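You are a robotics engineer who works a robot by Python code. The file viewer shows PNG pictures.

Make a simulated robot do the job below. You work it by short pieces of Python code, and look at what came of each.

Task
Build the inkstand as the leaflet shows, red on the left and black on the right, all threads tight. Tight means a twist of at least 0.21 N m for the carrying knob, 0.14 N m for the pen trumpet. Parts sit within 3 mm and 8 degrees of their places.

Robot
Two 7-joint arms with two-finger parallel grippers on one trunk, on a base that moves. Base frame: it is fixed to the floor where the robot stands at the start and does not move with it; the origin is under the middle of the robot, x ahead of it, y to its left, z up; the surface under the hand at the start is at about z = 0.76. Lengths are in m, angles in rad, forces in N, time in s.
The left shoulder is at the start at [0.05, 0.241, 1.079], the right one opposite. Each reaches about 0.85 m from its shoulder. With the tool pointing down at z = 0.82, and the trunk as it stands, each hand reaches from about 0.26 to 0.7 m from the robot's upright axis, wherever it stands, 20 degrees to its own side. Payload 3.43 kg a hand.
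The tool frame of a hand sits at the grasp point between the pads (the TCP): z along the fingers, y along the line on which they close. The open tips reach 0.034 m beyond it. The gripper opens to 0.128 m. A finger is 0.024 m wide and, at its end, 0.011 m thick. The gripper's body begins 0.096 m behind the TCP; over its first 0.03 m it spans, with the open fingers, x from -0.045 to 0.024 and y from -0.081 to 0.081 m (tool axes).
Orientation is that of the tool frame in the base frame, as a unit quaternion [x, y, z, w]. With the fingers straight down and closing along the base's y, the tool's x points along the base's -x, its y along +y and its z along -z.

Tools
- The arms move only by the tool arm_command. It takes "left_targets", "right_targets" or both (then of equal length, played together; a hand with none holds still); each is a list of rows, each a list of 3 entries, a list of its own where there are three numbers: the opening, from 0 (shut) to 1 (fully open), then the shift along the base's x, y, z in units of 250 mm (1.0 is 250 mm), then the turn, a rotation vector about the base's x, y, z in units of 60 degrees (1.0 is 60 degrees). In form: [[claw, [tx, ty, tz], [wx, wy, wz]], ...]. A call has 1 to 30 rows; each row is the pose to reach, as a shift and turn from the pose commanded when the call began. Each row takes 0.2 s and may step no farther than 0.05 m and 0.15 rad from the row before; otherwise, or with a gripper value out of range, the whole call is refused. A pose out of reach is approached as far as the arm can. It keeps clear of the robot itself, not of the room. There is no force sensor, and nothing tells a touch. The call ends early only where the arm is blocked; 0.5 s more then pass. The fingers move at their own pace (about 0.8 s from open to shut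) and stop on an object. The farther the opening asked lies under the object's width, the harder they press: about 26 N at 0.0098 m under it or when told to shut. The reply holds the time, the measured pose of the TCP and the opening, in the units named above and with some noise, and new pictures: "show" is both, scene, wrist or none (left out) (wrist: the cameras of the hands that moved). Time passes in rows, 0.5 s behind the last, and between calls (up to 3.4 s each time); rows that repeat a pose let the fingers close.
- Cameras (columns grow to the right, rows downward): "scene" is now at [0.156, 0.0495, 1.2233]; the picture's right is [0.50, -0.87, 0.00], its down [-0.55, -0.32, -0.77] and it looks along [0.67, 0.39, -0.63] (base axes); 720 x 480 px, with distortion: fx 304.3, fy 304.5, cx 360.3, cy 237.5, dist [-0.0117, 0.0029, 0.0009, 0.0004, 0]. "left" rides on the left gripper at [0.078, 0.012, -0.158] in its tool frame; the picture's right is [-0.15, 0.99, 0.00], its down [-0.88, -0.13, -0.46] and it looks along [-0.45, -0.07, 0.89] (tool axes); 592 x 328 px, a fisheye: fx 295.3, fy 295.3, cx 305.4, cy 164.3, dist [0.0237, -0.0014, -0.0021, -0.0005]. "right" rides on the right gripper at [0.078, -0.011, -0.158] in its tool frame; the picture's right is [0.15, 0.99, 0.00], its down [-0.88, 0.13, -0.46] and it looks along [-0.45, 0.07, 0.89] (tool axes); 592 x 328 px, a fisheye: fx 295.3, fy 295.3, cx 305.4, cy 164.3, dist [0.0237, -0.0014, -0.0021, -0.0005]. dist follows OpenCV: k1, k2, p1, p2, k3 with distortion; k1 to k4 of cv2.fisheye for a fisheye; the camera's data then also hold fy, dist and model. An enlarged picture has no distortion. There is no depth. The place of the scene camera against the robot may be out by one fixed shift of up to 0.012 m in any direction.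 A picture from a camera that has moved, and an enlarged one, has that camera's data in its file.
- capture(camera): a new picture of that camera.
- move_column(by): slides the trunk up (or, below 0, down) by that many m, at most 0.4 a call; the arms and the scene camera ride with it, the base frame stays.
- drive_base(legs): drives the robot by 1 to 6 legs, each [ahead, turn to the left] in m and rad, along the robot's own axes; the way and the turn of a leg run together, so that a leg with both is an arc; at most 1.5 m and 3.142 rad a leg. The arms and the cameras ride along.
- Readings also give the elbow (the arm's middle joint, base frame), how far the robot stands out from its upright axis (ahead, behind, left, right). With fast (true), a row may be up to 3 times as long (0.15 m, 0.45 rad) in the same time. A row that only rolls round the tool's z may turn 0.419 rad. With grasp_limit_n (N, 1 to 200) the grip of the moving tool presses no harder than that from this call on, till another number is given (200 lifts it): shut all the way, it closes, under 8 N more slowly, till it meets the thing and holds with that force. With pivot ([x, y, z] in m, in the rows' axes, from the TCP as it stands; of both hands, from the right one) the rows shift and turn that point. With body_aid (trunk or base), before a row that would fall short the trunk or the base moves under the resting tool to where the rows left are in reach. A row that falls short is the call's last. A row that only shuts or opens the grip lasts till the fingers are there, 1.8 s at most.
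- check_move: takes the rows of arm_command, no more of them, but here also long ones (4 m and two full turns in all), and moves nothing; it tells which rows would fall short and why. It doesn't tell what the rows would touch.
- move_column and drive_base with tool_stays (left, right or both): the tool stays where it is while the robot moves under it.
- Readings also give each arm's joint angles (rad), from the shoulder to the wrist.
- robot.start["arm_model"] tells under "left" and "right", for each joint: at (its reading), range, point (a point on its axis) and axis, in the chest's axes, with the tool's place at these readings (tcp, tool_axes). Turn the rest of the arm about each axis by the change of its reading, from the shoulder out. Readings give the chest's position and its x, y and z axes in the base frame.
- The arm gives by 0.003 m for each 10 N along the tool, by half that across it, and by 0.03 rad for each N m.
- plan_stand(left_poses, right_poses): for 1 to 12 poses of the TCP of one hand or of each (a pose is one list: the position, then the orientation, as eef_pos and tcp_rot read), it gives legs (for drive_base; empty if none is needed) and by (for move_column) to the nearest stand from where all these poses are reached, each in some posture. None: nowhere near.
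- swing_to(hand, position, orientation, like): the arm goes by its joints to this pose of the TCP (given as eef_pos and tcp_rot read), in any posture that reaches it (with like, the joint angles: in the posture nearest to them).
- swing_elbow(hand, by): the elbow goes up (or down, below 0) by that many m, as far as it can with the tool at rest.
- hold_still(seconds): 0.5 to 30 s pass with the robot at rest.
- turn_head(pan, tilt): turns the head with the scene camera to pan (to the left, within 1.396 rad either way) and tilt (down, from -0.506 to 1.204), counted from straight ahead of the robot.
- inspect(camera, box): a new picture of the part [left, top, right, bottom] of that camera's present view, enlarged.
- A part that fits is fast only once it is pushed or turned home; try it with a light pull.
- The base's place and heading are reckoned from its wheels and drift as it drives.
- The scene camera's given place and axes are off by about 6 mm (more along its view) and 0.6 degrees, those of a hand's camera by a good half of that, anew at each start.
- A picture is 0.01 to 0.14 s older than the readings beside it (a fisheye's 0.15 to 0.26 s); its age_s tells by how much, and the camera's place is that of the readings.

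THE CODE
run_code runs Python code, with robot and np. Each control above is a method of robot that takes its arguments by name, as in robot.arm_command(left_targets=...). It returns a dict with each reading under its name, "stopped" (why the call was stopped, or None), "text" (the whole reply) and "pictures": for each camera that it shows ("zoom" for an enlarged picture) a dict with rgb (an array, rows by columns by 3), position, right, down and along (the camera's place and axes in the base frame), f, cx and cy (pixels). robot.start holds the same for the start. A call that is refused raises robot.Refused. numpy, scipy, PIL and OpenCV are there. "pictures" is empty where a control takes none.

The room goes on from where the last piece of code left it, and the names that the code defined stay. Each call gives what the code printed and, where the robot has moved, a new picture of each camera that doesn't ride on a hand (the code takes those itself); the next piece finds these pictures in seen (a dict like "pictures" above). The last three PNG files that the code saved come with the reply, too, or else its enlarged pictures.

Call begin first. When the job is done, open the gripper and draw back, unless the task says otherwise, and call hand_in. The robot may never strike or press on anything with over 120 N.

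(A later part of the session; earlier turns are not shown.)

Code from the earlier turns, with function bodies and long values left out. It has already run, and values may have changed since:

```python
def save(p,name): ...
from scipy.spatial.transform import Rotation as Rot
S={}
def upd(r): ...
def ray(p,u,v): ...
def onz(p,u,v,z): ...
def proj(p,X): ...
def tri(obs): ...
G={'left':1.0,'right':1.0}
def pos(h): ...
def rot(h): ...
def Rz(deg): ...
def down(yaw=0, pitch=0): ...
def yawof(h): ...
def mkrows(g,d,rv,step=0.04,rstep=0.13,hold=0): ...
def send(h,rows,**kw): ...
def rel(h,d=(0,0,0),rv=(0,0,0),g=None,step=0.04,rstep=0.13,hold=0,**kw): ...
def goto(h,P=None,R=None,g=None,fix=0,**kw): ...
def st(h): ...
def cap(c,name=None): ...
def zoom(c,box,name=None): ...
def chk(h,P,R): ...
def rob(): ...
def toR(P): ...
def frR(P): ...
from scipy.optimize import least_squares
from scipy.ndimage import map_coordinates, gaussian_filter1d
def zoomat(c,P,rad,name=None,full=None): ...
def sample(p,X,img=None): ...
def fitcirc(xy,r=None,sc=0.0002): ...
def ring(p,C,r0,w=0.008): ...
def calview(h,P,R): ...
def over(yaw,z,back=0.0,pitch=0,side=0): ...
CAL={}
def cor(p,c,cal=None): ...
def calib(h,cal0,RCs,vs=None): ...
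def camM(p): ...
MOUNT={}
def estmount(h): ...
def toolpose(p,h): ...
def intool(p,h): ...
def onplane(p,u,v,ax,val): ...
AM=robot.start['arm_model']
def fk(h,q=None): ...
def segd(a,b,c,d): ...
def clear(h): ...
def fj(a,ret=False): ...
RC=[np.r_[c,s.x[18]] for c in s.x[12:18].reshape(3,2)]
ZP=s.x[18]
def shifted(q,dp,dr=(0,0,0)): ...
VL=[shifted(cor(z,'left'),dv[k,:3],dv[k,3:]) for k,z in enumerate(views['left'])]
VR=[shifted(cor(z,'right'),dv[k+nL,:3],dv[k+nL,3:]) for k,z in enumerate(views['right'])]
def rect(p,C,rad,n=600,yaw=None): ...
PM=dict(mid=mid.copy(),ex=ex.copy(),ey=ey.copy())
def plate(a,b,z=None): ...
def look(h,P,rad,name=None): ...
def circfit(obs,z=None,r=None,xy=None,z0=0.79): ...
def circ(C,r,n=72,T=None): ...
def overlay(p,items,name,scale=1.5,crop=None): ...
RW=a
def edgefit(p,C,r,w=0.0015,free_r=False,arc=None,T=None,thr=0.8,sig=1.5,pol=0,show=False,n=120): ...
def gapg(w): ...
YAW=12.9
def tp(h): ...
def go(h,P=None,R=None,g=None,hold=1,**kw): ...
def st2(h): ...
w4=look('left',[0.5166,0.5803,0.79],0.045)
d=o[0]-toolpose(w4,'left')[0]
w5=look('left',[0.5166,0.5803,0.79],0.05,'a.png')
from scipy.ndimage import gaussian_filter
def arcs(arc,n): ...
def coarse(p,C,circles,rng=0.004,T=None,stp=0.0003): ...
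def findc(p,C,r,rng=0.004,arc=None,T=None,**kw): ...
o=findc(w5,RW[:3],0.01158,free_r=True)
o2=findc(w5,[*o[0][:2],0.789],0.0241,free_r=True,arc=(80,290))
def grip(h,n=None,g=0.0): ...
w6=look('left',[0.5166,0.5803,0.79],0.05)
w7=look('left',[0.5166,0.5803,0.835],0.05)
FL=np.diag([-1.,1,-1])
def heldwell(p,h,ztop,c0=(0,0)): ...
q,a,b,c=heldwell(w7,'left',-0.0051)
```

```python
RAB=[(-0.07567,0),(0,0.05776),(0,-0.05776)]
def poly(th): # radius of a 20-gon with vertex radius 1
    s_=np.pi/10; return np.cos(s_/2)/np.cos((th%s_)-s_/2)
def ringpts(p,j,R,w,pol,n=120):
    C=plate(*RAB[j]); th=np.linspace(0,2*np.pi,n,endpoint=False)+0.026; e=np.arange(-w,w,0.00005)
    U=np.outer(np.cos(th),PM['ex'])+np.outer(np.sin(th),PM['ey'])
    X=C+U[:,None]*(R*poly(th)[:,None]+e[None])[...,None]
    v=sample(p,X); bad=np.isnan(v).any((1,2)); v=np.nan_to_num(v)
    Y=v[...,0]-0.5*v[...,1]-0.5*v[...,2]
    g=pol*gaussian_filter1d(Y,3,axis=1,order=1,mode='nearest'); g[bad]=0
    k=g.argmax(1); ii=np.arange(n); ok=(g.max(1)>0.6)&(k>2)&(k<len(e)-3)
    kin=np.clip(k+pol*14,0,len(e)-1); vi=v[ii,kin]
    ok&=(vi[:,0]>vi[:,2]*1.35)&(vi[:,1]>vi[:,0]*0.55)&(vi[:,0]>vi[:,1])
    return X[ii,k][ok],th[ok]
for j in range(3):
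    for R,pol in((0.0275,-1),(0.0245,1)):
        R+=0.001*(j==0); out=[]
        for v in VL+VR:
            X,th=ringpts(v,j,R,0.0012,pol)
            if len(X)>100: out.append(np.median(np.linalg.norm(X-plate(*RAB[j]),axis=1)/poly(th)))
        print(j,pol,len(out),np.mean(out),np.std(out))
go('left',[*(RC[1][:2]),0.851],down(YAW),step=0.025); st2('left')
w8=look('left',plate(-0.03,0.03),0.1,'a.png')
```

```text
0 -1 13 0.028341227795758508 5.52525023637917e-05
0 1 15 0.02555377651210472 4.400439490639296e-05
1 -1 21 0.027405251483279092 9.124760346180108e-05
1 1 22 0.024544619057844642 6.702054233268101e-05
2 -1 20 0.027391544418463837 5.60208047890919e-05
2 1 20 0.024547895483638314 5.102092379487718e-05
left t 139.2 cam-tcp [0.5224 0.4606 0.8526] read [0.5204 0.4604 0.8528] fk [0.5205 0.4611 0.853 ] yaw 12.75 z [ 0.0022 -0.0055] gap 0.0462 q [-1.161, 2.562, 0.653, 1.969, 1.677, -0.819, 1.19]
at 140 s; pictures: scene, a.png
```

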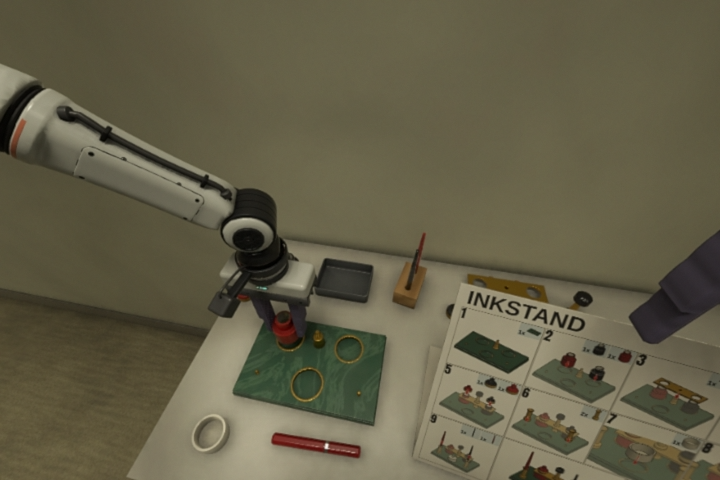

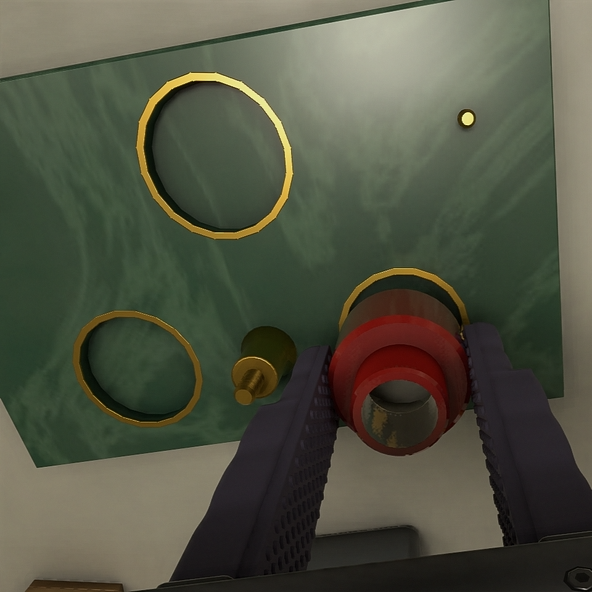

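```python
RRAD={0:(0.02834,0.02555),1:(0.0274,0.02455),2:(0.0274,0.02455)}
def locplate(p,rings=(0,1,2),inner=True,quiet=False,rng=0.004,tilt=False):
    """return the picture with its camera shifted so that the plate lies at the model's place"""
    # coarse
    im=p['rgb'].astype(float); Y=gaussian_filter(np.clip((im[...,0]-im[...,2])/(im.sum(-1)+30),0,0.2)*(im[...,1]>0.55*im[...,0]),1)
    g=np.arange(-rng,rng+1e-9,0.0005); GX,GY=np.meshgrid(g,g,indexing='ij'); off=np.stack([GX.ravel(),GY.ravel(),0*GX.ravel()],1)
    pts=np.vstack([circ(plate(*RAB[j]),np.mean(RRAD[j])-0.0002,60) for j in rings])
    sc=np.nan_to_num(sample(p,pts[None]+off[:,None],Y)).sum(1)
    q=shifted(p,-off[sc.argmax()])
    for it,w in enumerate((0.0013,0.001,0.0008)):
        data=[]
        for j in rings:
            for R,pol in ((RRAD[j][0],-1),(RRAD[j][1],1))[:2 if inner else 1]:
                X,th=ringpts(q,j,R,w,pol)
                if len(X): data.append((X,plate(*RAB[j]),R,j))
        o=np.array(q['position'])
        def f(a):
            Rr=Rot.from_rotvec([a[4],a[5],a[3]]).as_matrix(); out=[]
            for X,C,R,j in data:
                D=(X-o)@Rr.T; o2=o+a[:3]; Xn=o2+D*((ZP-o2[2])/D[:,2:3]); d=Xn-C
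                th=np.arctan2(d@PM['ey'],d@PM['ex']); out.append(np.linalg.norm(d,axis=1)-R*poly(th))
            return np.r_[np.concatenate(out),a[:3]*0.0001/0.0015,a[3]*0.0001/0.002,a[4:]*0.0001/(0.002 if tilt else 0.0001)]
        s=least_squares(f,np.zeros(6),loss='cauchy',f_scale=0.00012,x_scale=1e-3)
        q=shifted(q,s.x[:3],[s.x[4],s.x[5],s.x[3]])
    if not quiet: print('locplate shift',(q['position']-p['position'])*1000,'yaw',round(np.degrees(np.cross(p['right'],q['right'])[2]),2),'pts',[(d[3],len(d[0])) for d in data],'mad',round(np.median(np.abs(s.fun))*1000,3))
    return q
def truetool(q,h):
    """tool pose from a (corrected, located) picture's own camera pose"""
    M=np.stack([q['right'],q['down'],q['along']],1); cal=CAL[h]
    M0=M@Rot.from_rotvec(cal[:3]).as_matrix().T; o=np.array(q['position'])-M0@cal[3:6]
    Rm,t=MOUNT[h]; T=M0@Rm.T; return o-T@t,T
def measure(h,tip,target,rings=(0,1,2),C=None,rad=0.1,name=None,**kw):
    p=look(h,plate(-0.03,0) if C is None else C,rad,name); q=locplate(p,rings,**kw); o,T=truetool(q,h)
    X=o+T@np.array(tip); e=np.array(target)-X
    print('tip',X,'err(mm)',e*1000,'tool z',T[:2,2],'yaw %.2f'%np.degrees(np.arctan2(-T[0,1],T[1,1]))); return e,T,q
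r=upd(robot.swing_elbow(hand='left',by=-0.08)); st2('left')
TIP=np.array([0.0006,-0.0002,0.0474])
e,T,q=measure('left',TIP,RC[1],C=plate(-0.03,0.02),rad=0.09)
```

```text
left t 140.1 cam-tcp [0.5226 0.4608 0.8527] read [0.5206 0.4607 0.8529] fk [0.5212 0.4613 0.8537] yaw 12.77 z [ 0.0024 -0.0053] gap 0.0462 q [-1.159, 2.562, 0.653, 1.969, 1.677, -0.819, 1.189]
locplate shift [-0.8815  0.2619  0.5282] yaw 0.05 pts [(0, 120), (0, 120), (1, 58), (1, 55), (2, 120), (2, 120)] mad 0.05
tip [0.5212 0.4605 0.8058] err(mm) [  1.0023   1.0011 -23.3819] tool z [ 0.0023 -0.0054] yaw 12.82
at 141 s; pictures: scene, 244_zoom.png
```

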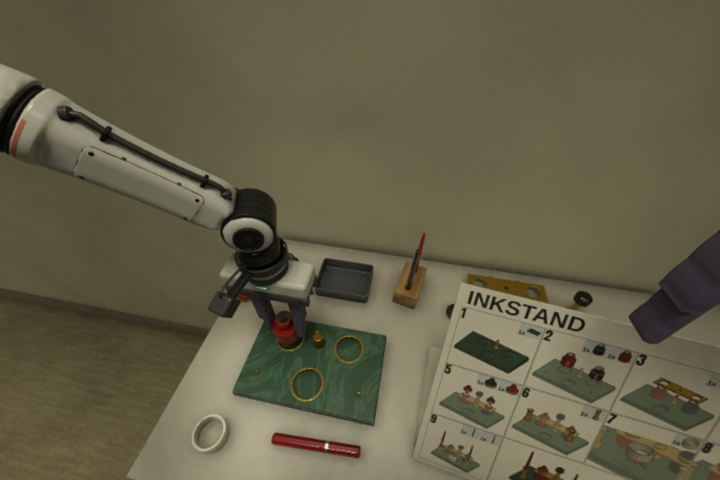

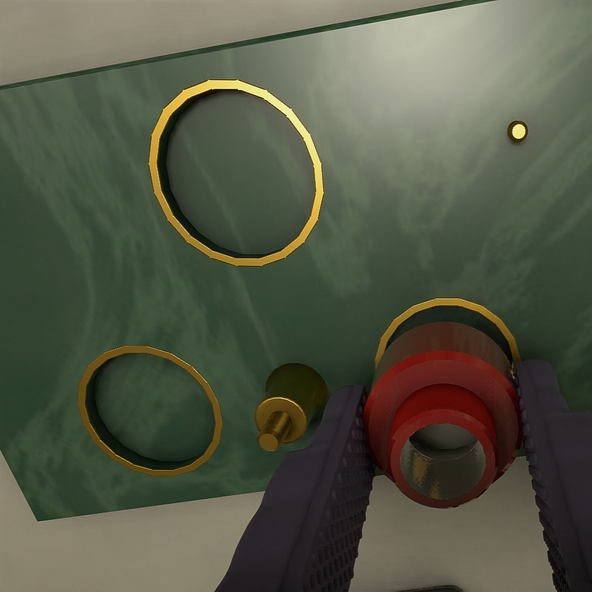

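```python
goto('right',frR([0.30,-0.28,1.20]),down(20,0)); st('right')
rel('left',[0,0,0.02])
r=upd(robot.move_column(by=-0.08,tool_stays='left')); print(r['text']); st2('left')
```

```text
right t 141.4 pos [ 0.5242 -0.0297  1.1997] yaw 20.15 zaxis [ 0.  0. -1.] gap 0.1277 q [2.279, 1.11, -1.497, 2.059, 2.232, -2.012, 0.983]
time: 143.9
left_eef_pos: [0.5214, 0.4627, 0.8719]
left_tcp_rot: [-0.111, 0.994, 0.003, 0.001]
left_finger_gap: 0.0462
left_joint angles: [-0.932, 2.48, 0.75, 2.03, 1.89, -1.037, 1.077]
left_elbow: [0.3368, 0.6467, 1.2567]
right_eef_pos: [0.5244, -0.0288, 1.1204]
right_tcp_rot: [-0.175, 0.985, -0.002, -0.001]
right_finger_gap: 0.1277
right_joint angles: [2.269, 1.11, -1.491, 2.065, 2.227, -2.012, 0.986]
right_elbow: [0.4476, -0.2818, 1.2188]
trunk travel left (down, up): [-0.289, 0.112]
robot x, y, heading: [0.1709, 0.1794, 0.218]
stands out: [0.45, 0.28, 0.493, 0.573]
chest position: [0.1717, 0.1776, 1.1167]
chest axes: [[0.9761, 0.2175, -0.0001], [-0.2175, 0.9761, -0.0001], [0.0001, 0.0001, 1.0]]
head pan, tilt: [0.199, 0.801]
left t 143.9 cam-tcp [0.5234 0.4614 0.8725] read [0.5214 0.4627 0.8719] fk [0.5219 0.4622 0.8718] yaw 12.79 z [-0.0013  0.0033] gap 0.0462 q [-0.932, 2.48, 0.75, 2.03, 1.89, -1.037, 1.077]
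at 144 s; pictures: scene
```

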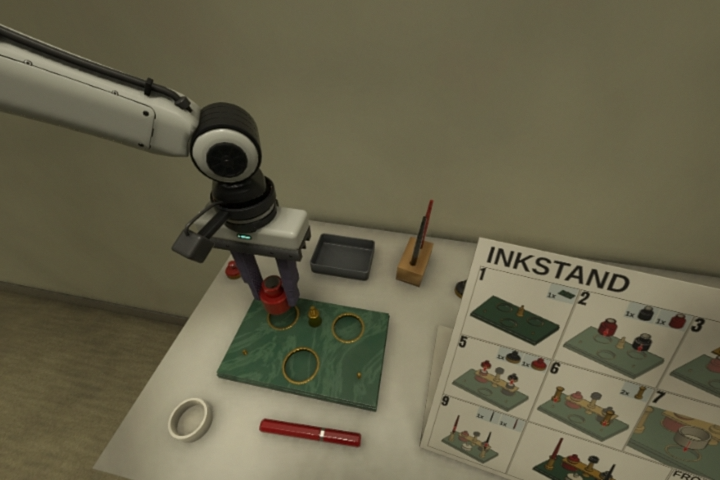

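```python
def levelrv(T,zt=(0,0,-1)):
    return np.cross(T[:,2],np.array(zt,float))
def servo(h,tip,target,heights,level=True,tol=0.00015,**kw):
    for hh in heights:
        e,T,q=measure(h,tip,target,**kw)
        d=e+[0,0,hh]; rv=levelrv(T) if level else np.zeros(3)
        if np.linalg.norm(rv)<0.004: rv=np.zeros(3)
        rel(h,d-np.cross(rv,T@np.array(tip)),rv,step=0.012,hold=1)
    return measure(h,tip,target,**kw)
e,T,q=servo('left',TIP,RC[1],[0.012,0.004,0.0025],C=plate(-0.03,0.02),rad=0.09)
st2('left')
zz=zoomat('left',RC[1]+[0,0,0.01],0.04,'a.png')
zs=zoomat('scene',RC[1]+[0,0,0.01],0.05,'b.png')
```

```text
locplate shift [-0.536   0.3441  0.4274] yaw 0.02 pts [(0, 109), (0, 113), (1, 68), (1, 62), (2, 120), (2, 120)] mad 0.052
tip [0.5223 0.4612 0.825 ] err(mm) [ -0.0739   0.3827 -42.634 ] tool z [-0.0015  0.0012] yaw 12.81
locplate shift [-0.7635  1.056   1.4676] yaw -0.02 pts [(0, 120), (0, 120), (1, 58), (1, 54), (2, 120), (2, 120)] mad 0.052
tip [0.5224 0.4612 0.7941] err(mm) [ -0.2285   0.3374 -11.7354] tool z [-0.0006  0.0008] yaw 12.82
locplate shift [-0.3417  0.6881  0.3733] yaw 0.0 pts [(0, 120), (0, 120), (1, 54), (1, 52), (2, 120), (2, 120)] mad 0.051
tip [0.5223 0.4612 0.7865] err(mm) [-0.103   0.3803 -4.1115] tool z [0.0002 0.0028] yaw 12.83
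locplate shift [-0.3189  1.3578  0.9681] yaw 0.12 pts [(0, 120), (0, 120), (1, 54), (1, 52), (2, 120), (2, 120)] mad 0.051
tip [0.5224 0.4613 0.785 ] err(mm) [-0.2483  0.2616 -2.6074] tool z [0.0003 0.002 ] yaw 12.83
left t 148.1 cam-tcp [0.5233 0.46   0.8315] read [0.5221 0.462  0.8308] fk [0.5221 0.4618 0.8312] yaw 12.70 z [0.0005 0.002 ] gap 0.0462 q [-1.019, 2.513, 0.707, 2.016, 1.806, -0.946, 1.121]
at 148 s; pictures: scene, a.png, b.png
```

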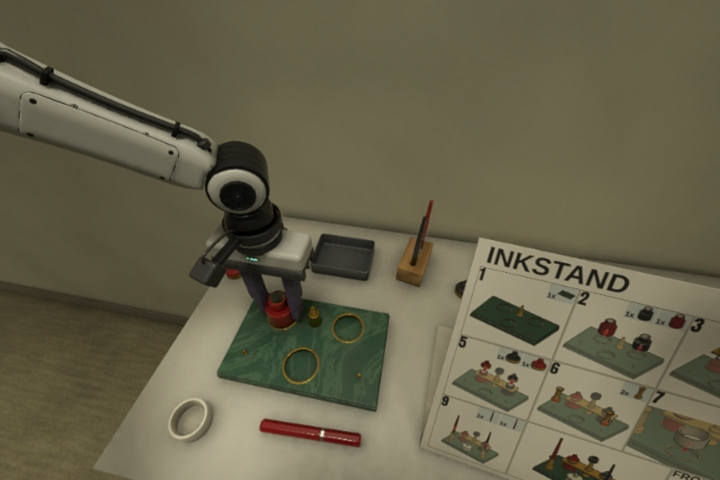

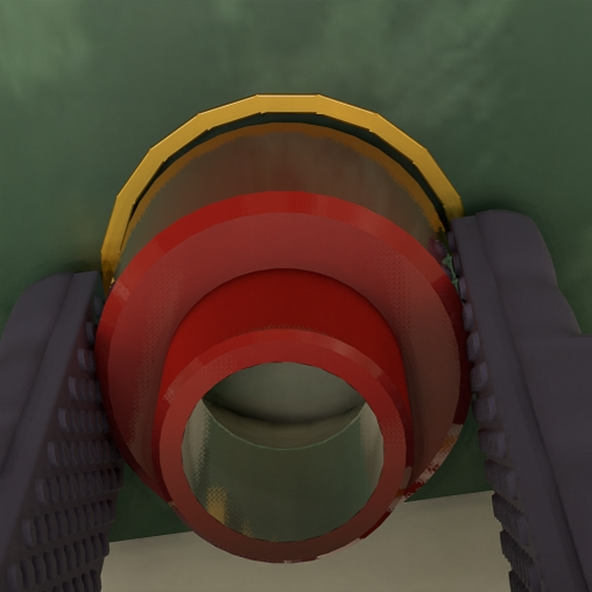

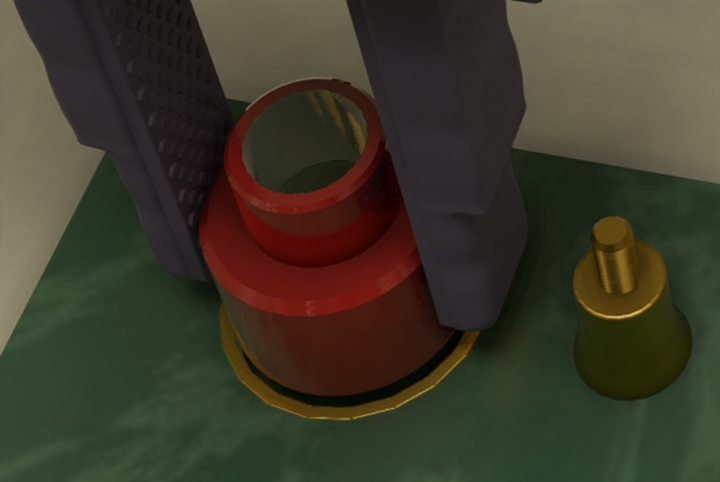

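```python
kw=dict(C=plate(-0.03,0.02),rad=0.09,quiet=True)
e,T,q=servo('left',TIP,RC[1],[0.0015],level=False,**kw)
for i in range(3):
    rel('left',[e[0],e[1],-0.003],hold=1)
    e,T,q=measure('left',TIP,RC[1],**kw)
    heldwell(look('left',RC[1]+[0,0,0.02],0.045),'left',-0.0051)
zs=zoomat('scene',RC[1]+[0,0,0.01],0.05,'b.png')
```

```text
tip [0.5224 0.4612 0.785 ] err(mm) [-0.1836  0.3267 -2.6155] tool z [0.0003 0.0019] yaw 12.83
tip [0.522  0.4622 0.7839] err(mm) [ 0.1919 -0.6632 -1.531 ] tool z [0.0002 0.0036] yaw 12.84
tip [0.5224 0.4613 0.7817] err(mm) [-0.2256  0.2326  0.7277] tool z [-0.0013  0.0032] yaw 12.81
(array([ 0.0005, -0.0002, -0.0051]), 0.01154, '120/120') (array([ 0.0009, -0.0002,  0.0162]), 0.02399, '59/70') (array([0.0011, 0.    , 0.0474]), 0.02405, '33/33')
tip [0.5221 0.4618 0.7781] err(mm) [ 0.1058 -0.2417  4.3227] tool z [-0.0001  0.0018] yaw 12.83
(array([ 0.0005, -0.0002, -0.0051]), 0.01154, '120/120') (array([ 0.0008, -0.0002,  0.0162]), 0.02407, '61/70') (array([-0.0001, -0.0006,  0.0474]), 0.02405, '29/33')
tip [0.5221 0.4616 0.7752] err(mm) [ 0.0838 -0.0722  7.2287] tool z [-0.0005  0.0027] yaw 12.83
(array([ 0.0005, -0.0002, -0.0051]), 0.01153, '120/120') (array([ 0.0008, -0.0002,  0.0162]), 0.02403, '62/70') (array([-0.0009, -0.0008,  0.0474]), 0.02405, '23/33')
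at 154 s; pictures: scene, b.png
```

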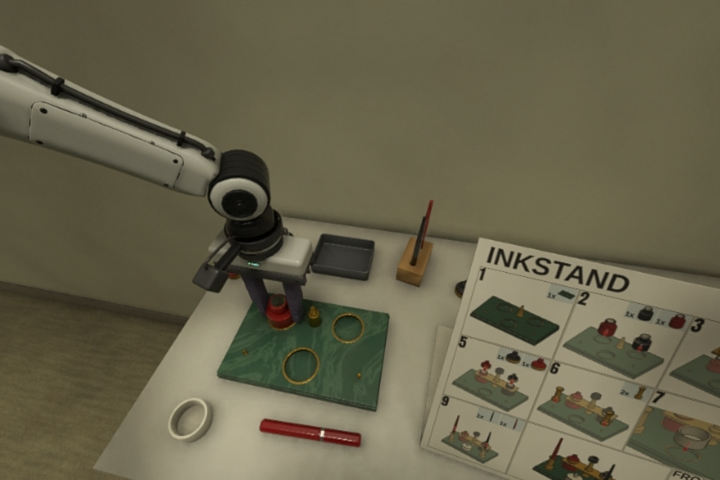

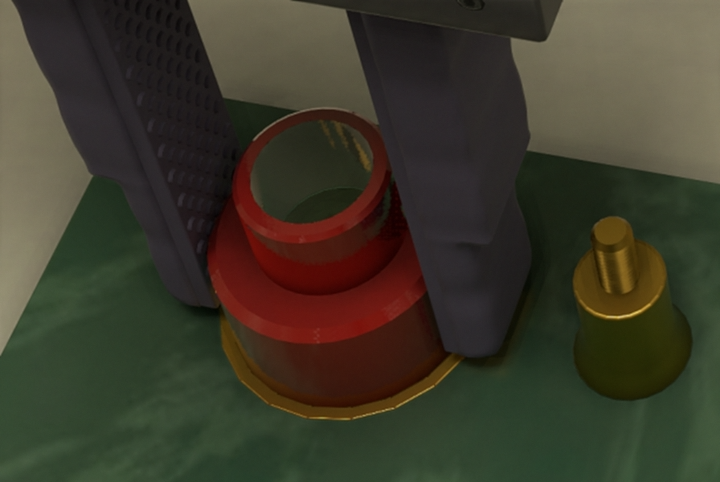

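```python
for i in range(2):
    rel('left',[0,0,-0.0015],hold=1)
    e,T,q=measure('left',TIP,RC[1],**kw)
```

```text
tip [0.5222 0.4613 0.774 ] err(mm) [-0.0086  0.2368  8.4338] tool z [0.0025 0.003 ] yaw 12.84
tip [0.5222 0.4613 0.774 ] err(mm) [-0.0068  0.2414  8.4536] tool z [0.0025 0.0019] yaw 12.83
at 156 s; pictures: scene, 306_zoom.png, 310_zoom.png
```

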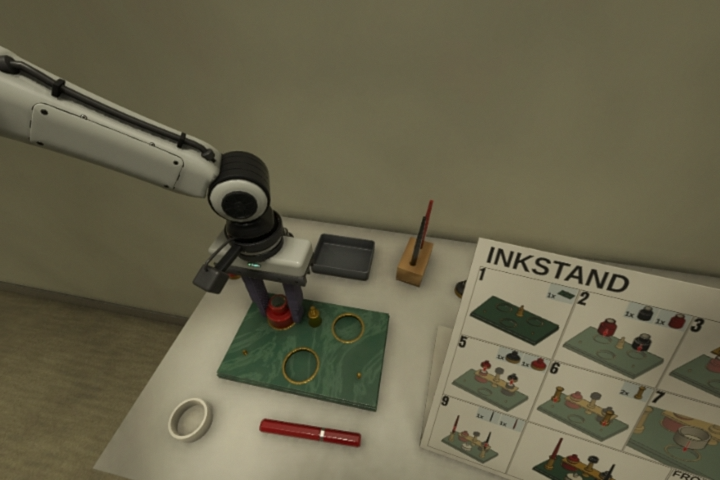

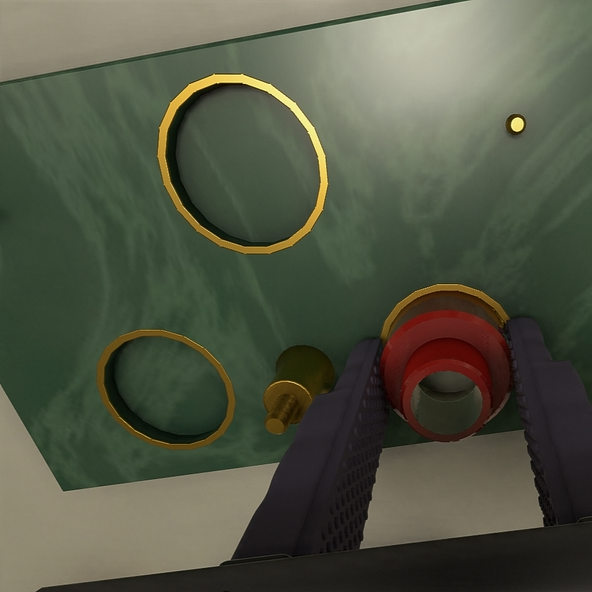

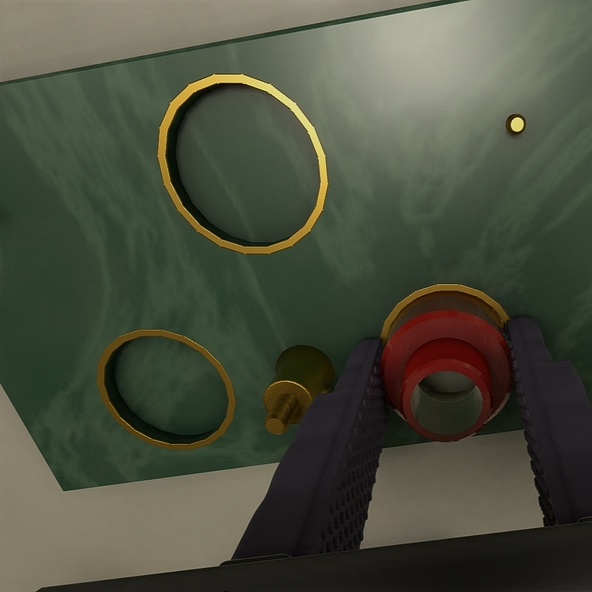

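```python
rel('left',[0,0,0.001])
rel('left',g=gapg(0.056),hold=2)
rel('left',[0,0,0.08],step=0.02); st2('left')
go('left',frR([0.32,0.45,1.02]),down(YAW)); st2('left')
from scipy.optimize import least_squares
def ik(h,P,R,like):
    lo,hi=np.array(AM[h]['range']).T
    def f(q):
        pts,T=fk(h,q); return np.r_[(pts[-1]-P)*100,(Rot.from_matrix(T)*R.inv()).as_rotvec()*20,(q-like)*0.05]
    s=least_squares(f,np.clip(like,lo+0.01,hi-0.01),bounds=(lo,hi)); pts,T=fk(h,s.x)
    return s.x.round(3),pts[3].round(3),round(np.linalg.norm(pts[-1]-P),4)
for P in (frR([0.32,0.45,0.98]),[0.548,0.349,0.82],[0.658,0.56,0.81],[0.66,0.63,0.83],[0.33,0.49,0.81]):
    print(ik('left',np.array(P),down(YAW),np.array([1.8,0.7,-1.6,1.8,1.8,-1.4,0.5])))
```

```text
left t 159.2 cam-tcp [0.5232 0.4621 0.9003] read [0.5217 0.4631 0.9003] fk [0.5217 0.4634 0.8996] yaw 12.90 z [0.0046 0.0016] gap 0.0562 q [-0.864, 2.464, 0.764, 2.033, 1.951, -1.086, 1.045]
left t 161.6 cam-tcp [0.3848 0.6867 1.0188] read [0.3834 0.6868 1.0181] fk [0.3836 0.6873 1.0184] yaw 12.82 z [ 0.0046 -0.0005] gap 0.0562 q [-0.115, 1.548, 0.604, 1.988, 1.759, -2.019, 0.456]
(array([ 1.861,  1.622, -1.512,  2.028,  1.716, -1.889,  0.435]), array([0.104, 0.728, 1.119]), np.float64(0.0))
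(array([ 1.606,  0.49 , -1.809,  1.881,  1.533, -1.351,  1.397]), array([0.416, 0.611, 1.122]), np.float64(0.0))
(array([ 1.57 ,  0.666, -1.808,  1.278,  1.64 , -1.344,  0.61 ]), array([0.379, 0.651, 1.112]), np.float64(0.0))
(array([ 1.59 ,  0.725, -1.789,  1.135,  1.672, -1.392,  0.405]), array([0.366, 0.663, 1.117]), np.float64(0.0))
(array([ 0.439,  1.287, -0.74 ,  2.513,  1.284, -1.645,  1.105]), array([0.158, 0.723, 1.033]), np.float64(0.0166))
at 162 s; pictures: scene
```

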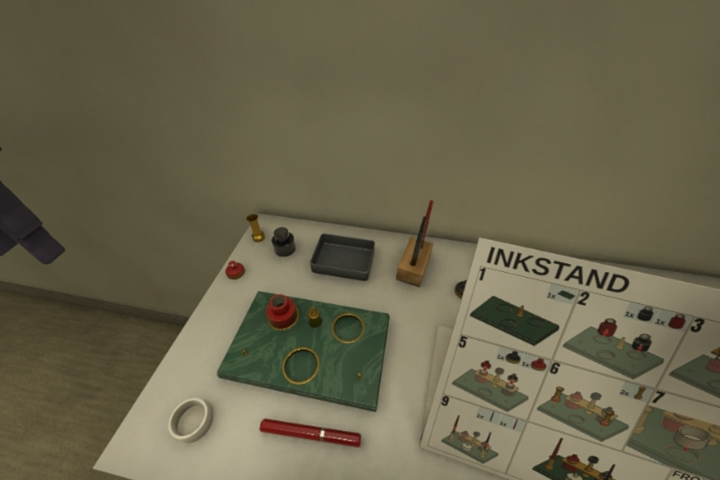

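```python
r=upd(robot.swing_to(hand='left',position=frR([0.40,0.42,1.0]).tolist(),orientation=down(YAW).as_quat().tolist(),like=[1.86,1.2,-1.6,1.9,1.7,-1.8,0.5])); print(r['stopped']); st2('left')
go('left',[0.65,0.575,0.95],down(YAW),g=gapg(0.09)); st2('left')
k1=look('left',[0.665,0.59,0.79],0.075,'a.png')
```

```text
None
left t 165.9 cam-tcp [0.4701 0.677  0.9996] read [0.4711 0.6769 1.    ] fk [0.4705 0.6766 0.9999] yaw 12.66 z [-0.0031 -0.0021] gap 0.0562 q [1.785, 1.335, -1.452, 1.796, 1.7, -1.88, 0.487]
left t 167.8 cam-tcp [0.6511 0.5755 0.9517] read [0.6513 0.575  0.9524] fk [0.6524 0.5752 0.9515] yaw 13.16 z [-0.0007 -0.0015] gap 0.0901 q [1.686, 0.719, -1.534, 1.293, 1.623, -1.703, 0.59]
at 168 s; pictures: scene, a.png
```

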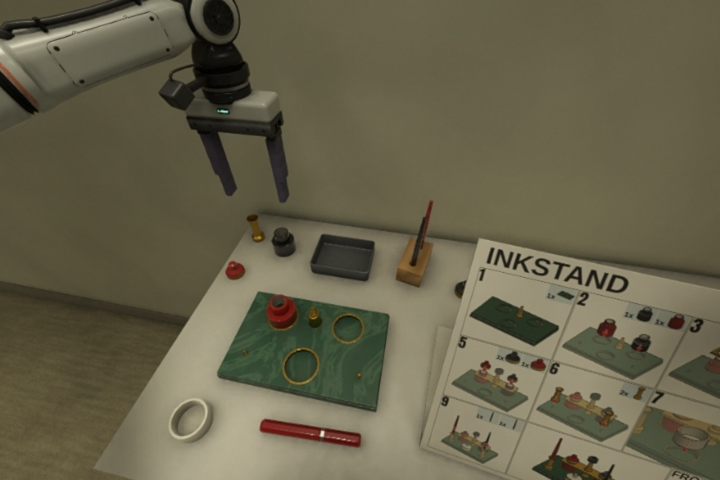

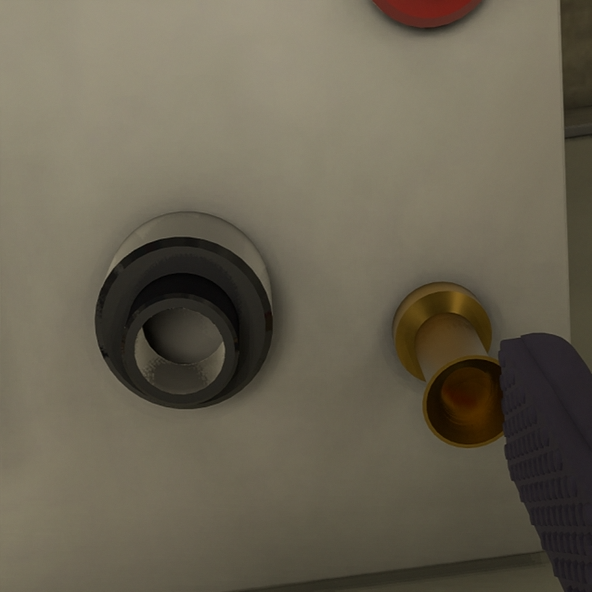

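```python
o=findc(k1,onz(k1,180,351,0.8103),0.01156,free_r=True); print(o); BW=o[0]
print('trumpet',onz(k1,467,402,0.822),onz(k1,443,330,0.762))
go('left',[*BW[:2],0.87],down(YAW),g=gapg(0.064)); st2('left')
k2=look('left',[*BW[:2],0.79],0.06)
o=findc(k2,BW,0.01156,free_r=True); print(o)
d=o[0]-toolpose(k2,'left')[0]; print(d); d[2]=0.84-toolpose(k2,'left')[0][2]
rel('left',d,step=0.015,hold=1); st2('left')
k3=look('left',[*BW[:2],0.79],0.06)
o=findc(k3,BW,0.01156,free_r=True); print(o,o[0]-toolpose(k3,'left')[0])
overlay(k3,[circ(o[0],o[1]),circ([*o[0][:2],0.789],0.024),circ([*o[0][:2],0.758],0.024)],'a.png');
```

```text
(array([0.6716, 0.561 , 0.8103]), 0.01151, '117/120')
trumpet [0.6751 0.6339 0.822 ] [0.6753 0.6362 0.762 ]
left t 169.9 cam-tcp [0.6719 0.562  0.8691] read [0.6696 0.5621 0.8687] fk [0.6703 0.5608 0.868 ] yaw 12.76 z [0.0042 0.0068] gap 0.0644 q [1.55, 0.654, -1.587, 1.237, 1.559, -1.538, 0.588]
(array([0.6732, 0.5615, 0.8103]), 0.0116, '118/120')
[ 0.0012 -0.0002 -0.0588]
left t 171.2 cam-tcp [0.6738 0.5602 0.8392] read [0.6732 0.5601 0.8406] fk [0.6723 0.5598 0.8398] yaw 12.74 z [0.0018 0.0041] gap 0.0644 q [1.499, 0.641, -1.592, 1.216, 1.534, -1.491, 0.583]
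(array([0.6731, 0.5611, 0.8103]), 0.01155, '119/120') [-0.0008  0.0009 -0.0293]
at 172 s; pictures: scene, a.png
```

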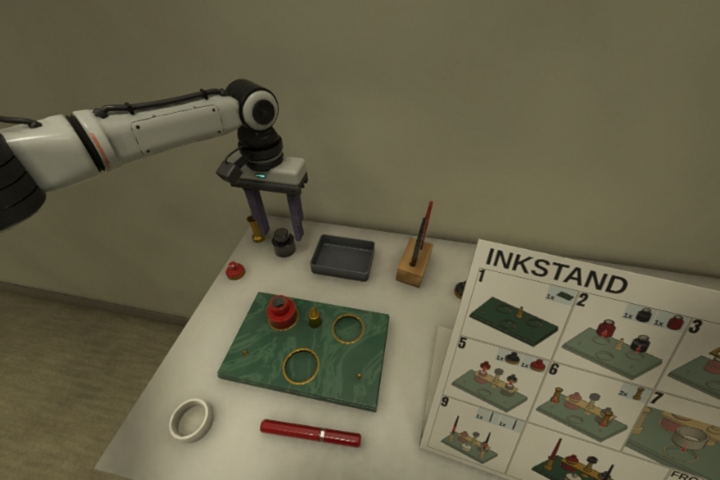

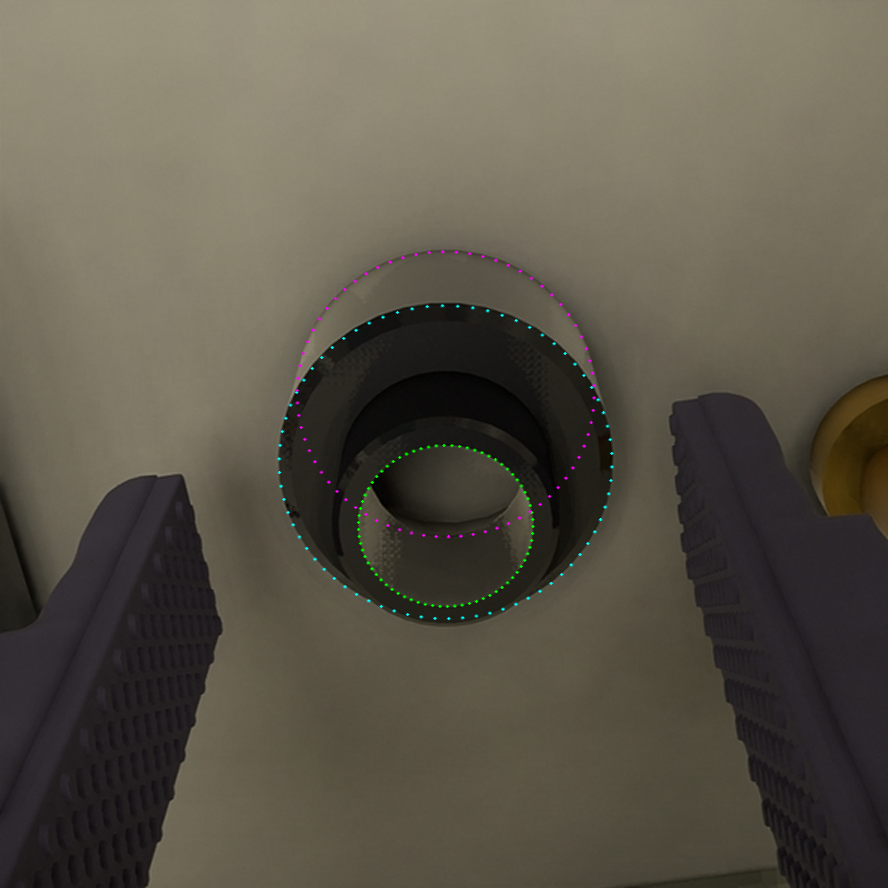

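```python
rel('left',[-0.0005,0.0006,-0.0345],step=0.012,hold=1); st2('left')
k4=look('left',[*BW[:2],0.79],0.05)
o=findc(k4,BW,0.01156,free_r=True); print(o,o[0]-toolpose(k4,'left')[0])
grip('left',15)
rel('left',[0,0,0.07],step=0.015,hold=1); st2('left')
k5=look('left',[*BW[:2],0.86],0.05)
q,a,b,c=heldwell(k5,'left',-0.0051)
overlay(q,[circ(a[0],a[1]),circ(b[0],b[1]),circ(c[0],0.02405)],'a.png');
```

```text
left t 172.9 cam-tcp [0.6719 0.5605 0.8055] read [0.6722 0.5595 0.8046] fk [0.6724 0.56   0.805 ] yaw 12.63 z [0.0037 0.0065] gap 0.0644 q [1.449, 0.627, -1.625, 1.192, 1.518, -1.417, 0.576]
(array([0.6717, 0.5615, 0.8103]), 0.01162, '118/120') [-0.0002  0.001   0.0049]
gap 0.0472
left t 176.5 cam-tcp [0.6742 0.56   0.8752] read [0.6727 0.5599 0.8758] fk [0.6722 0.5605 0.8753] yaw 12.91 z [0.0054 0.0052] gap 0.0472 q [1.55, 0.648, -1.566, 1.23, 1.552, -1.557, 0.588]
(array([ 0.0001, -0.0003, -0.0051]), 0.0116, '118/120') (array([ 0.0005, -0.0003,  0.0162]), 0.0242, '54/70') (array([ 0.0006, -0.0004,  0.0474]), 0.02405, '33/33')
at 177 s; pictures: scene, a.png
```

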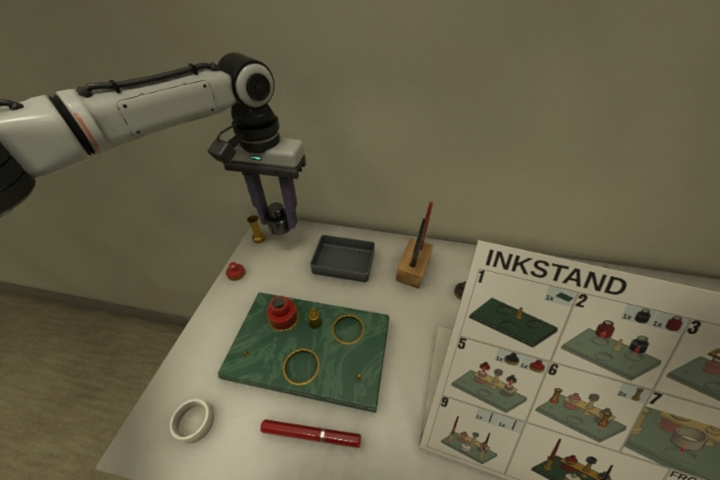

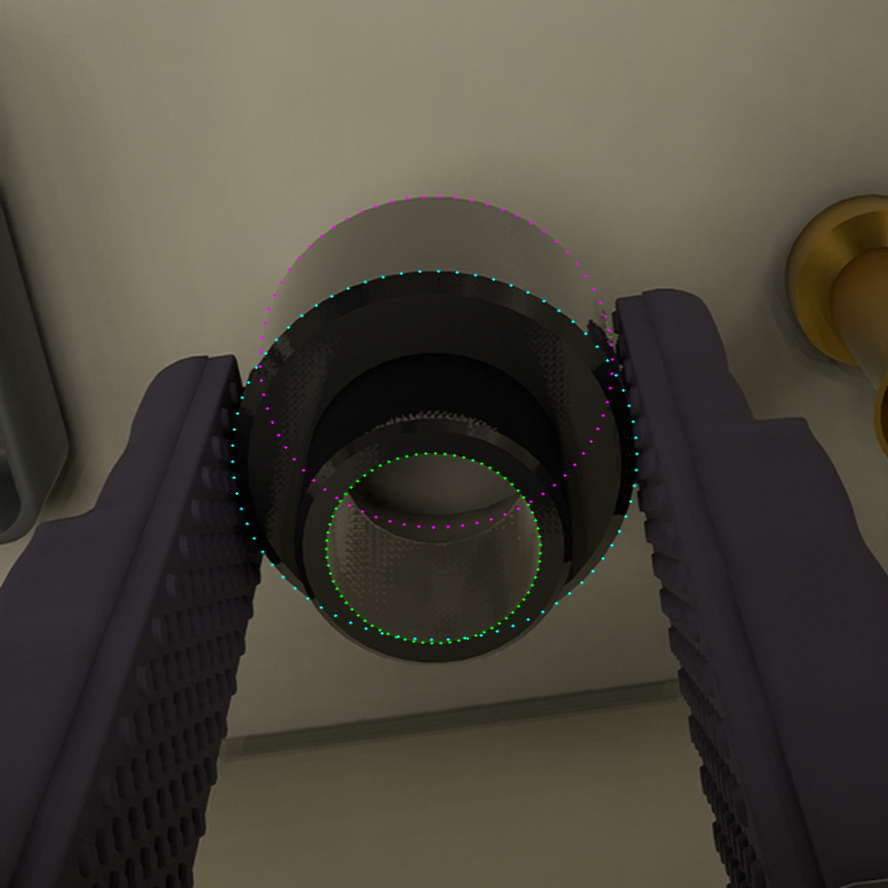

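```python
TIP=np.array([0.0008,-0.0003,0.0467])
rel('left',[0,0,0.02])
go('left',[*(RC[2][:2]),0.893],down(YAW),step=0.03); st2('left')
kw=dict(C=plate(-0.03,-0.03),rad=0.085,quiet=True,rings=(0,2))
e,T,q=servo('left',TIP,RC[2],[0.025,0.01,0.004,0.002],**kw)
zz=zoomat('left',RC[2]+[0,0,0.01],0.04,'a.png')
zs=zoomat('scene',RC[2]+[0,0,0.01],0.05,'b.png')
```

```text
left t 180.2 cam-tcp [0.5465 0.3502 0.8953] read [0.5466 0.3504 0.8952] fk [0.5464 0.3499 0.8947] yaw 12.98 z [ 0.0027 -0.0021] gap 0.0472 q [1.641, 0.524, -1.593, 1.909, 1.63, -1.56, 1.391]
tip [0.5464 0.3491 0.847 ] err(mm) [  1.6741  -0.1086 -64.6377] tool z [0.0024 0.0087] yaw 12.97
tip [0.5481 0.3487 0.8068] err(mm) [ -0.1104   0.2709 -24.3534] tool z [ 0.0039 -0.0092] yaw 12.91
tip [0.5478 0.3493 0.7921] err(mm) [ 0.189  -0.3467 -9.7083] tool z [-0.0091 -0.0053] yaw 12.93
tip [0.5488 0.3486 0.7867] err(mm) [-0.7254  0.3746 -4.3278] tool z [0.006  0.0006] yaw 12.96
tip [0.5481 0.3497 0.7843] err(mm) [-0.1182 -0.766  -1.8924] tool z [-0.0068  0.0059] yaw 12.97
at 186 s; pictures: scene, a.png, b.png
```

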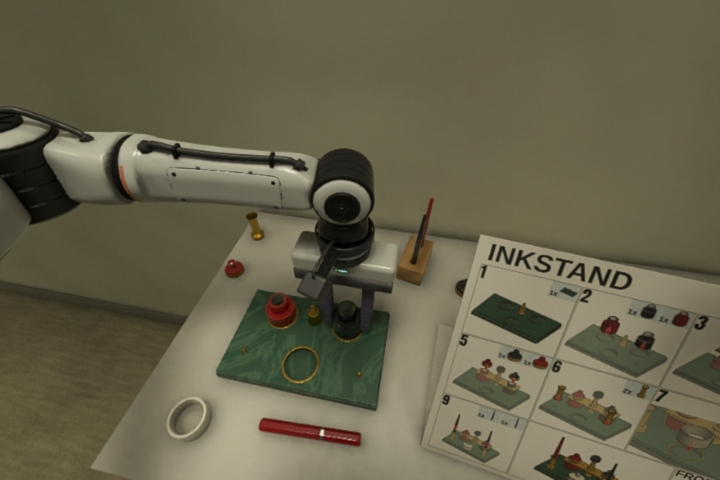

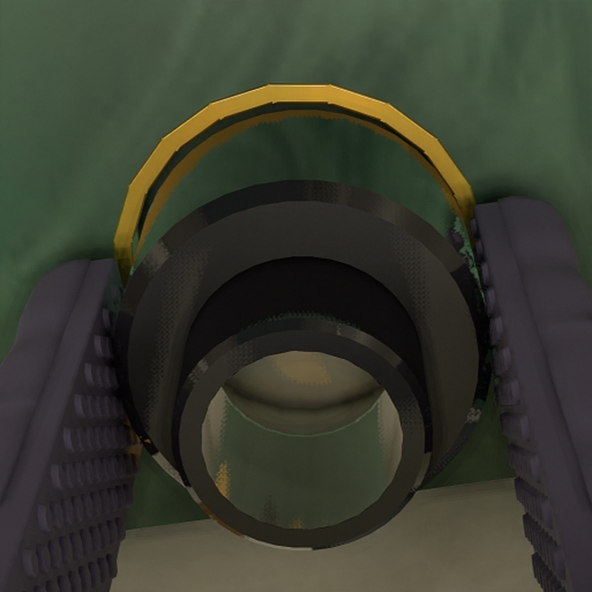

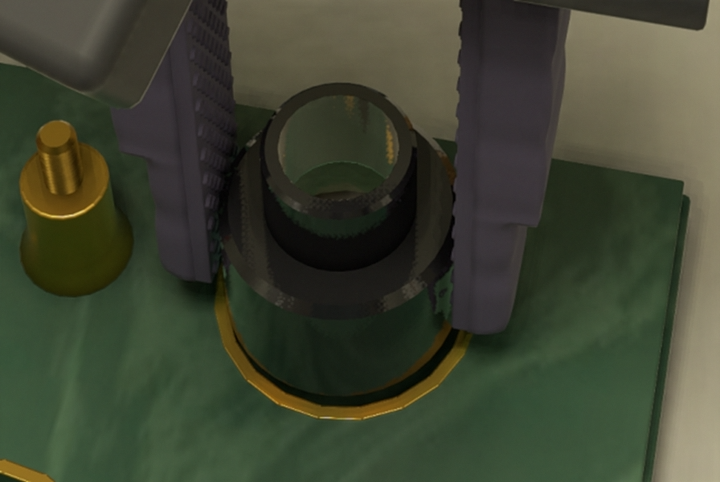

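```python
for i in range(5): e,T,q=measure('left',TIP,RC[2],**kw)
```

```text
tip [0.5482 0.3496 0.7843] err(mm) [-0.1843 -0.6476 -1.92  ] tool z [-0.0067  0.0058] yaw 12.97
tip [0.5482 0.3496 0.7843] err(mm) [-0.1938 -0.6541 -1.9217] tool z [-0.0067  0.0058] yaw 12.97
tip [0.5482 0.3496 0.7843] err(mm) [-0.205  -0.6797 -1.8924] tool z [-0.0067  0.0058] yaw 12.97
tip [0.5482 0.3496 0.7843] err(mm) [-0.1828 -0.6802 -1.9169] tool z [-0.0067  0.0058] yaw 12.97
tip [0.5482 0.3496 0.7843] err(mm) [-0.2057 -0.6771 -1.922 ] tool z [-0.0067  0.0058] yaw 12.98
at 188 s; pictures: scene, 389_zoom.png, 392_zoom.png, 395_zoom.png
```

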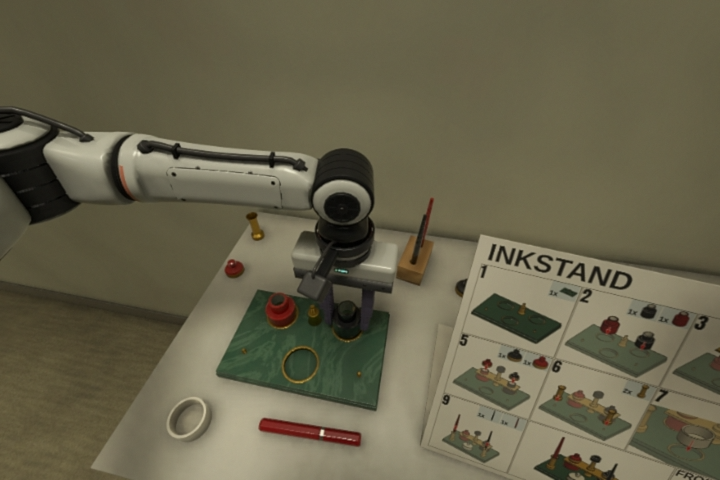

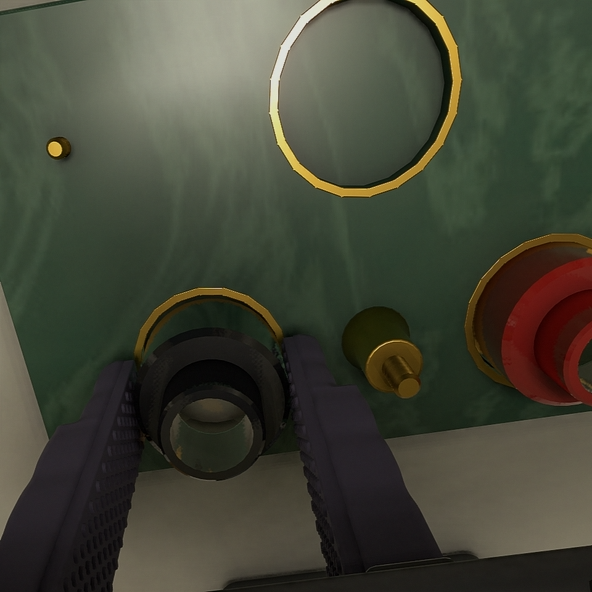

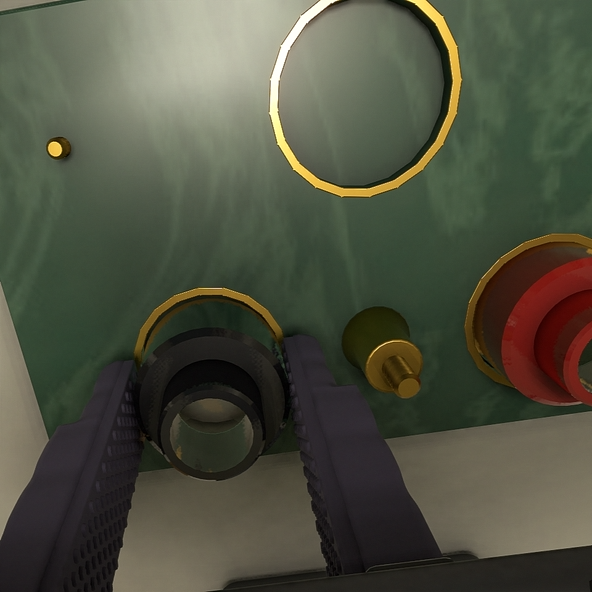

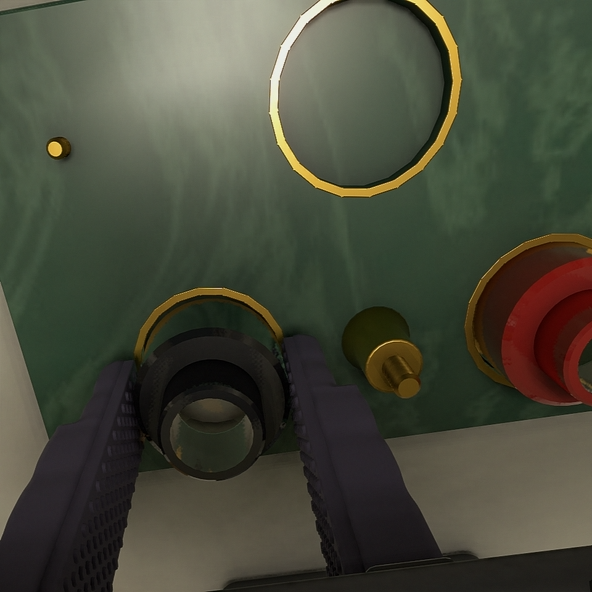

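```python
def align(h,tip,target,hh,tol=0.0003,n=6,gain=0.7,tgain=0.4,ttol=0.006,zt=(0,0,-1),**kw):
    for i in range(n+1):
        e,T,q=measure(h,tip,target,**kw); rv=levelrv(T,zt)
        okt=np.linalg.norm(rv)<ttol
        if (np.linalg.norm(e[:2])<tol and abs(e[2]+hh)<0.0008 and okt) or i==n: break
        rv=np.zeros(3) if okt else rv*tgain
        d=np.r_[e[:2]*(gain if np.linalg.norm(e[:2])<0.001 else 1),e[2]+hh]
        rel(h,d-np.cross(rv,T@np.array(tip)),rv,step=0.012,hold=1)
    return e,T,q
def sink(h,tip,target,steps,gain=0.6,**kw):
    e,T,q=measure(h,tip,target,**kw)
    for s_ in steps:
        z0=e[2]; rel(h,[e[0]*gain,e[1]*gain,-s_],hold=1)
        e,T,q=measure(h,tip,target,**kw)
        if e[2]-z0<0.45*s_: print('contact'); break
    return e,T,q
e,T,q=align('left',TIP,RC[2],0.0015,**kw)
if np.linalg.norm(e[:2])<0.0004: e,T,q=sink('left',TIP,RC[2],[0.003,0.003,0.003,0.002,0.0015],**kw)
zs=zoomat('scene',RC[2]+[0,0,0.01],0.05,'b.png')
```

```text
tip [0.5482 0.3496 0.7843] err(mm) [-0.2074 -0.6976 -1.8945] tool z [-0.0067  0.0058] yaw 12.98
tip [0.5476 0.3489 0.784 ] err(mm) [ 0.4612  0.0025 -1.6013] tool z [-0.0013 -0.0027] yaw 12.95
tip [0.5475 0.3491 0.784 ] err(mm) [ 0.5422 -0.182  -1.5862] tool z [-0.0013 -0.0025] yaw 12.96
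tip [0.5475 0.3491 0.784 ] err(mm) [ 0.5516 -0.1524 -1.6232] tool z [-0.0013 -0.0025] yaw 12.95
tip [0.5488 0.3486 0.7837] err(mm) [-0.7473  0.3785 -1.3371] tool z [-0.0029 -0.0034] yaw 12.96
tip [0.5479 0.3482 0.7844] err(mm) [ 0.1168  0.7208 -1.9992] tool z [-0.0039 -0.0041] yaw 12.96
tip [0.5485 0.3497 0.7839] err(mm) [-0.4809 -0.7275 -1.4501] tool z [-0.0018 -0.0022] yaw 13.00
at 195 s; pictures: scene, b.png
```

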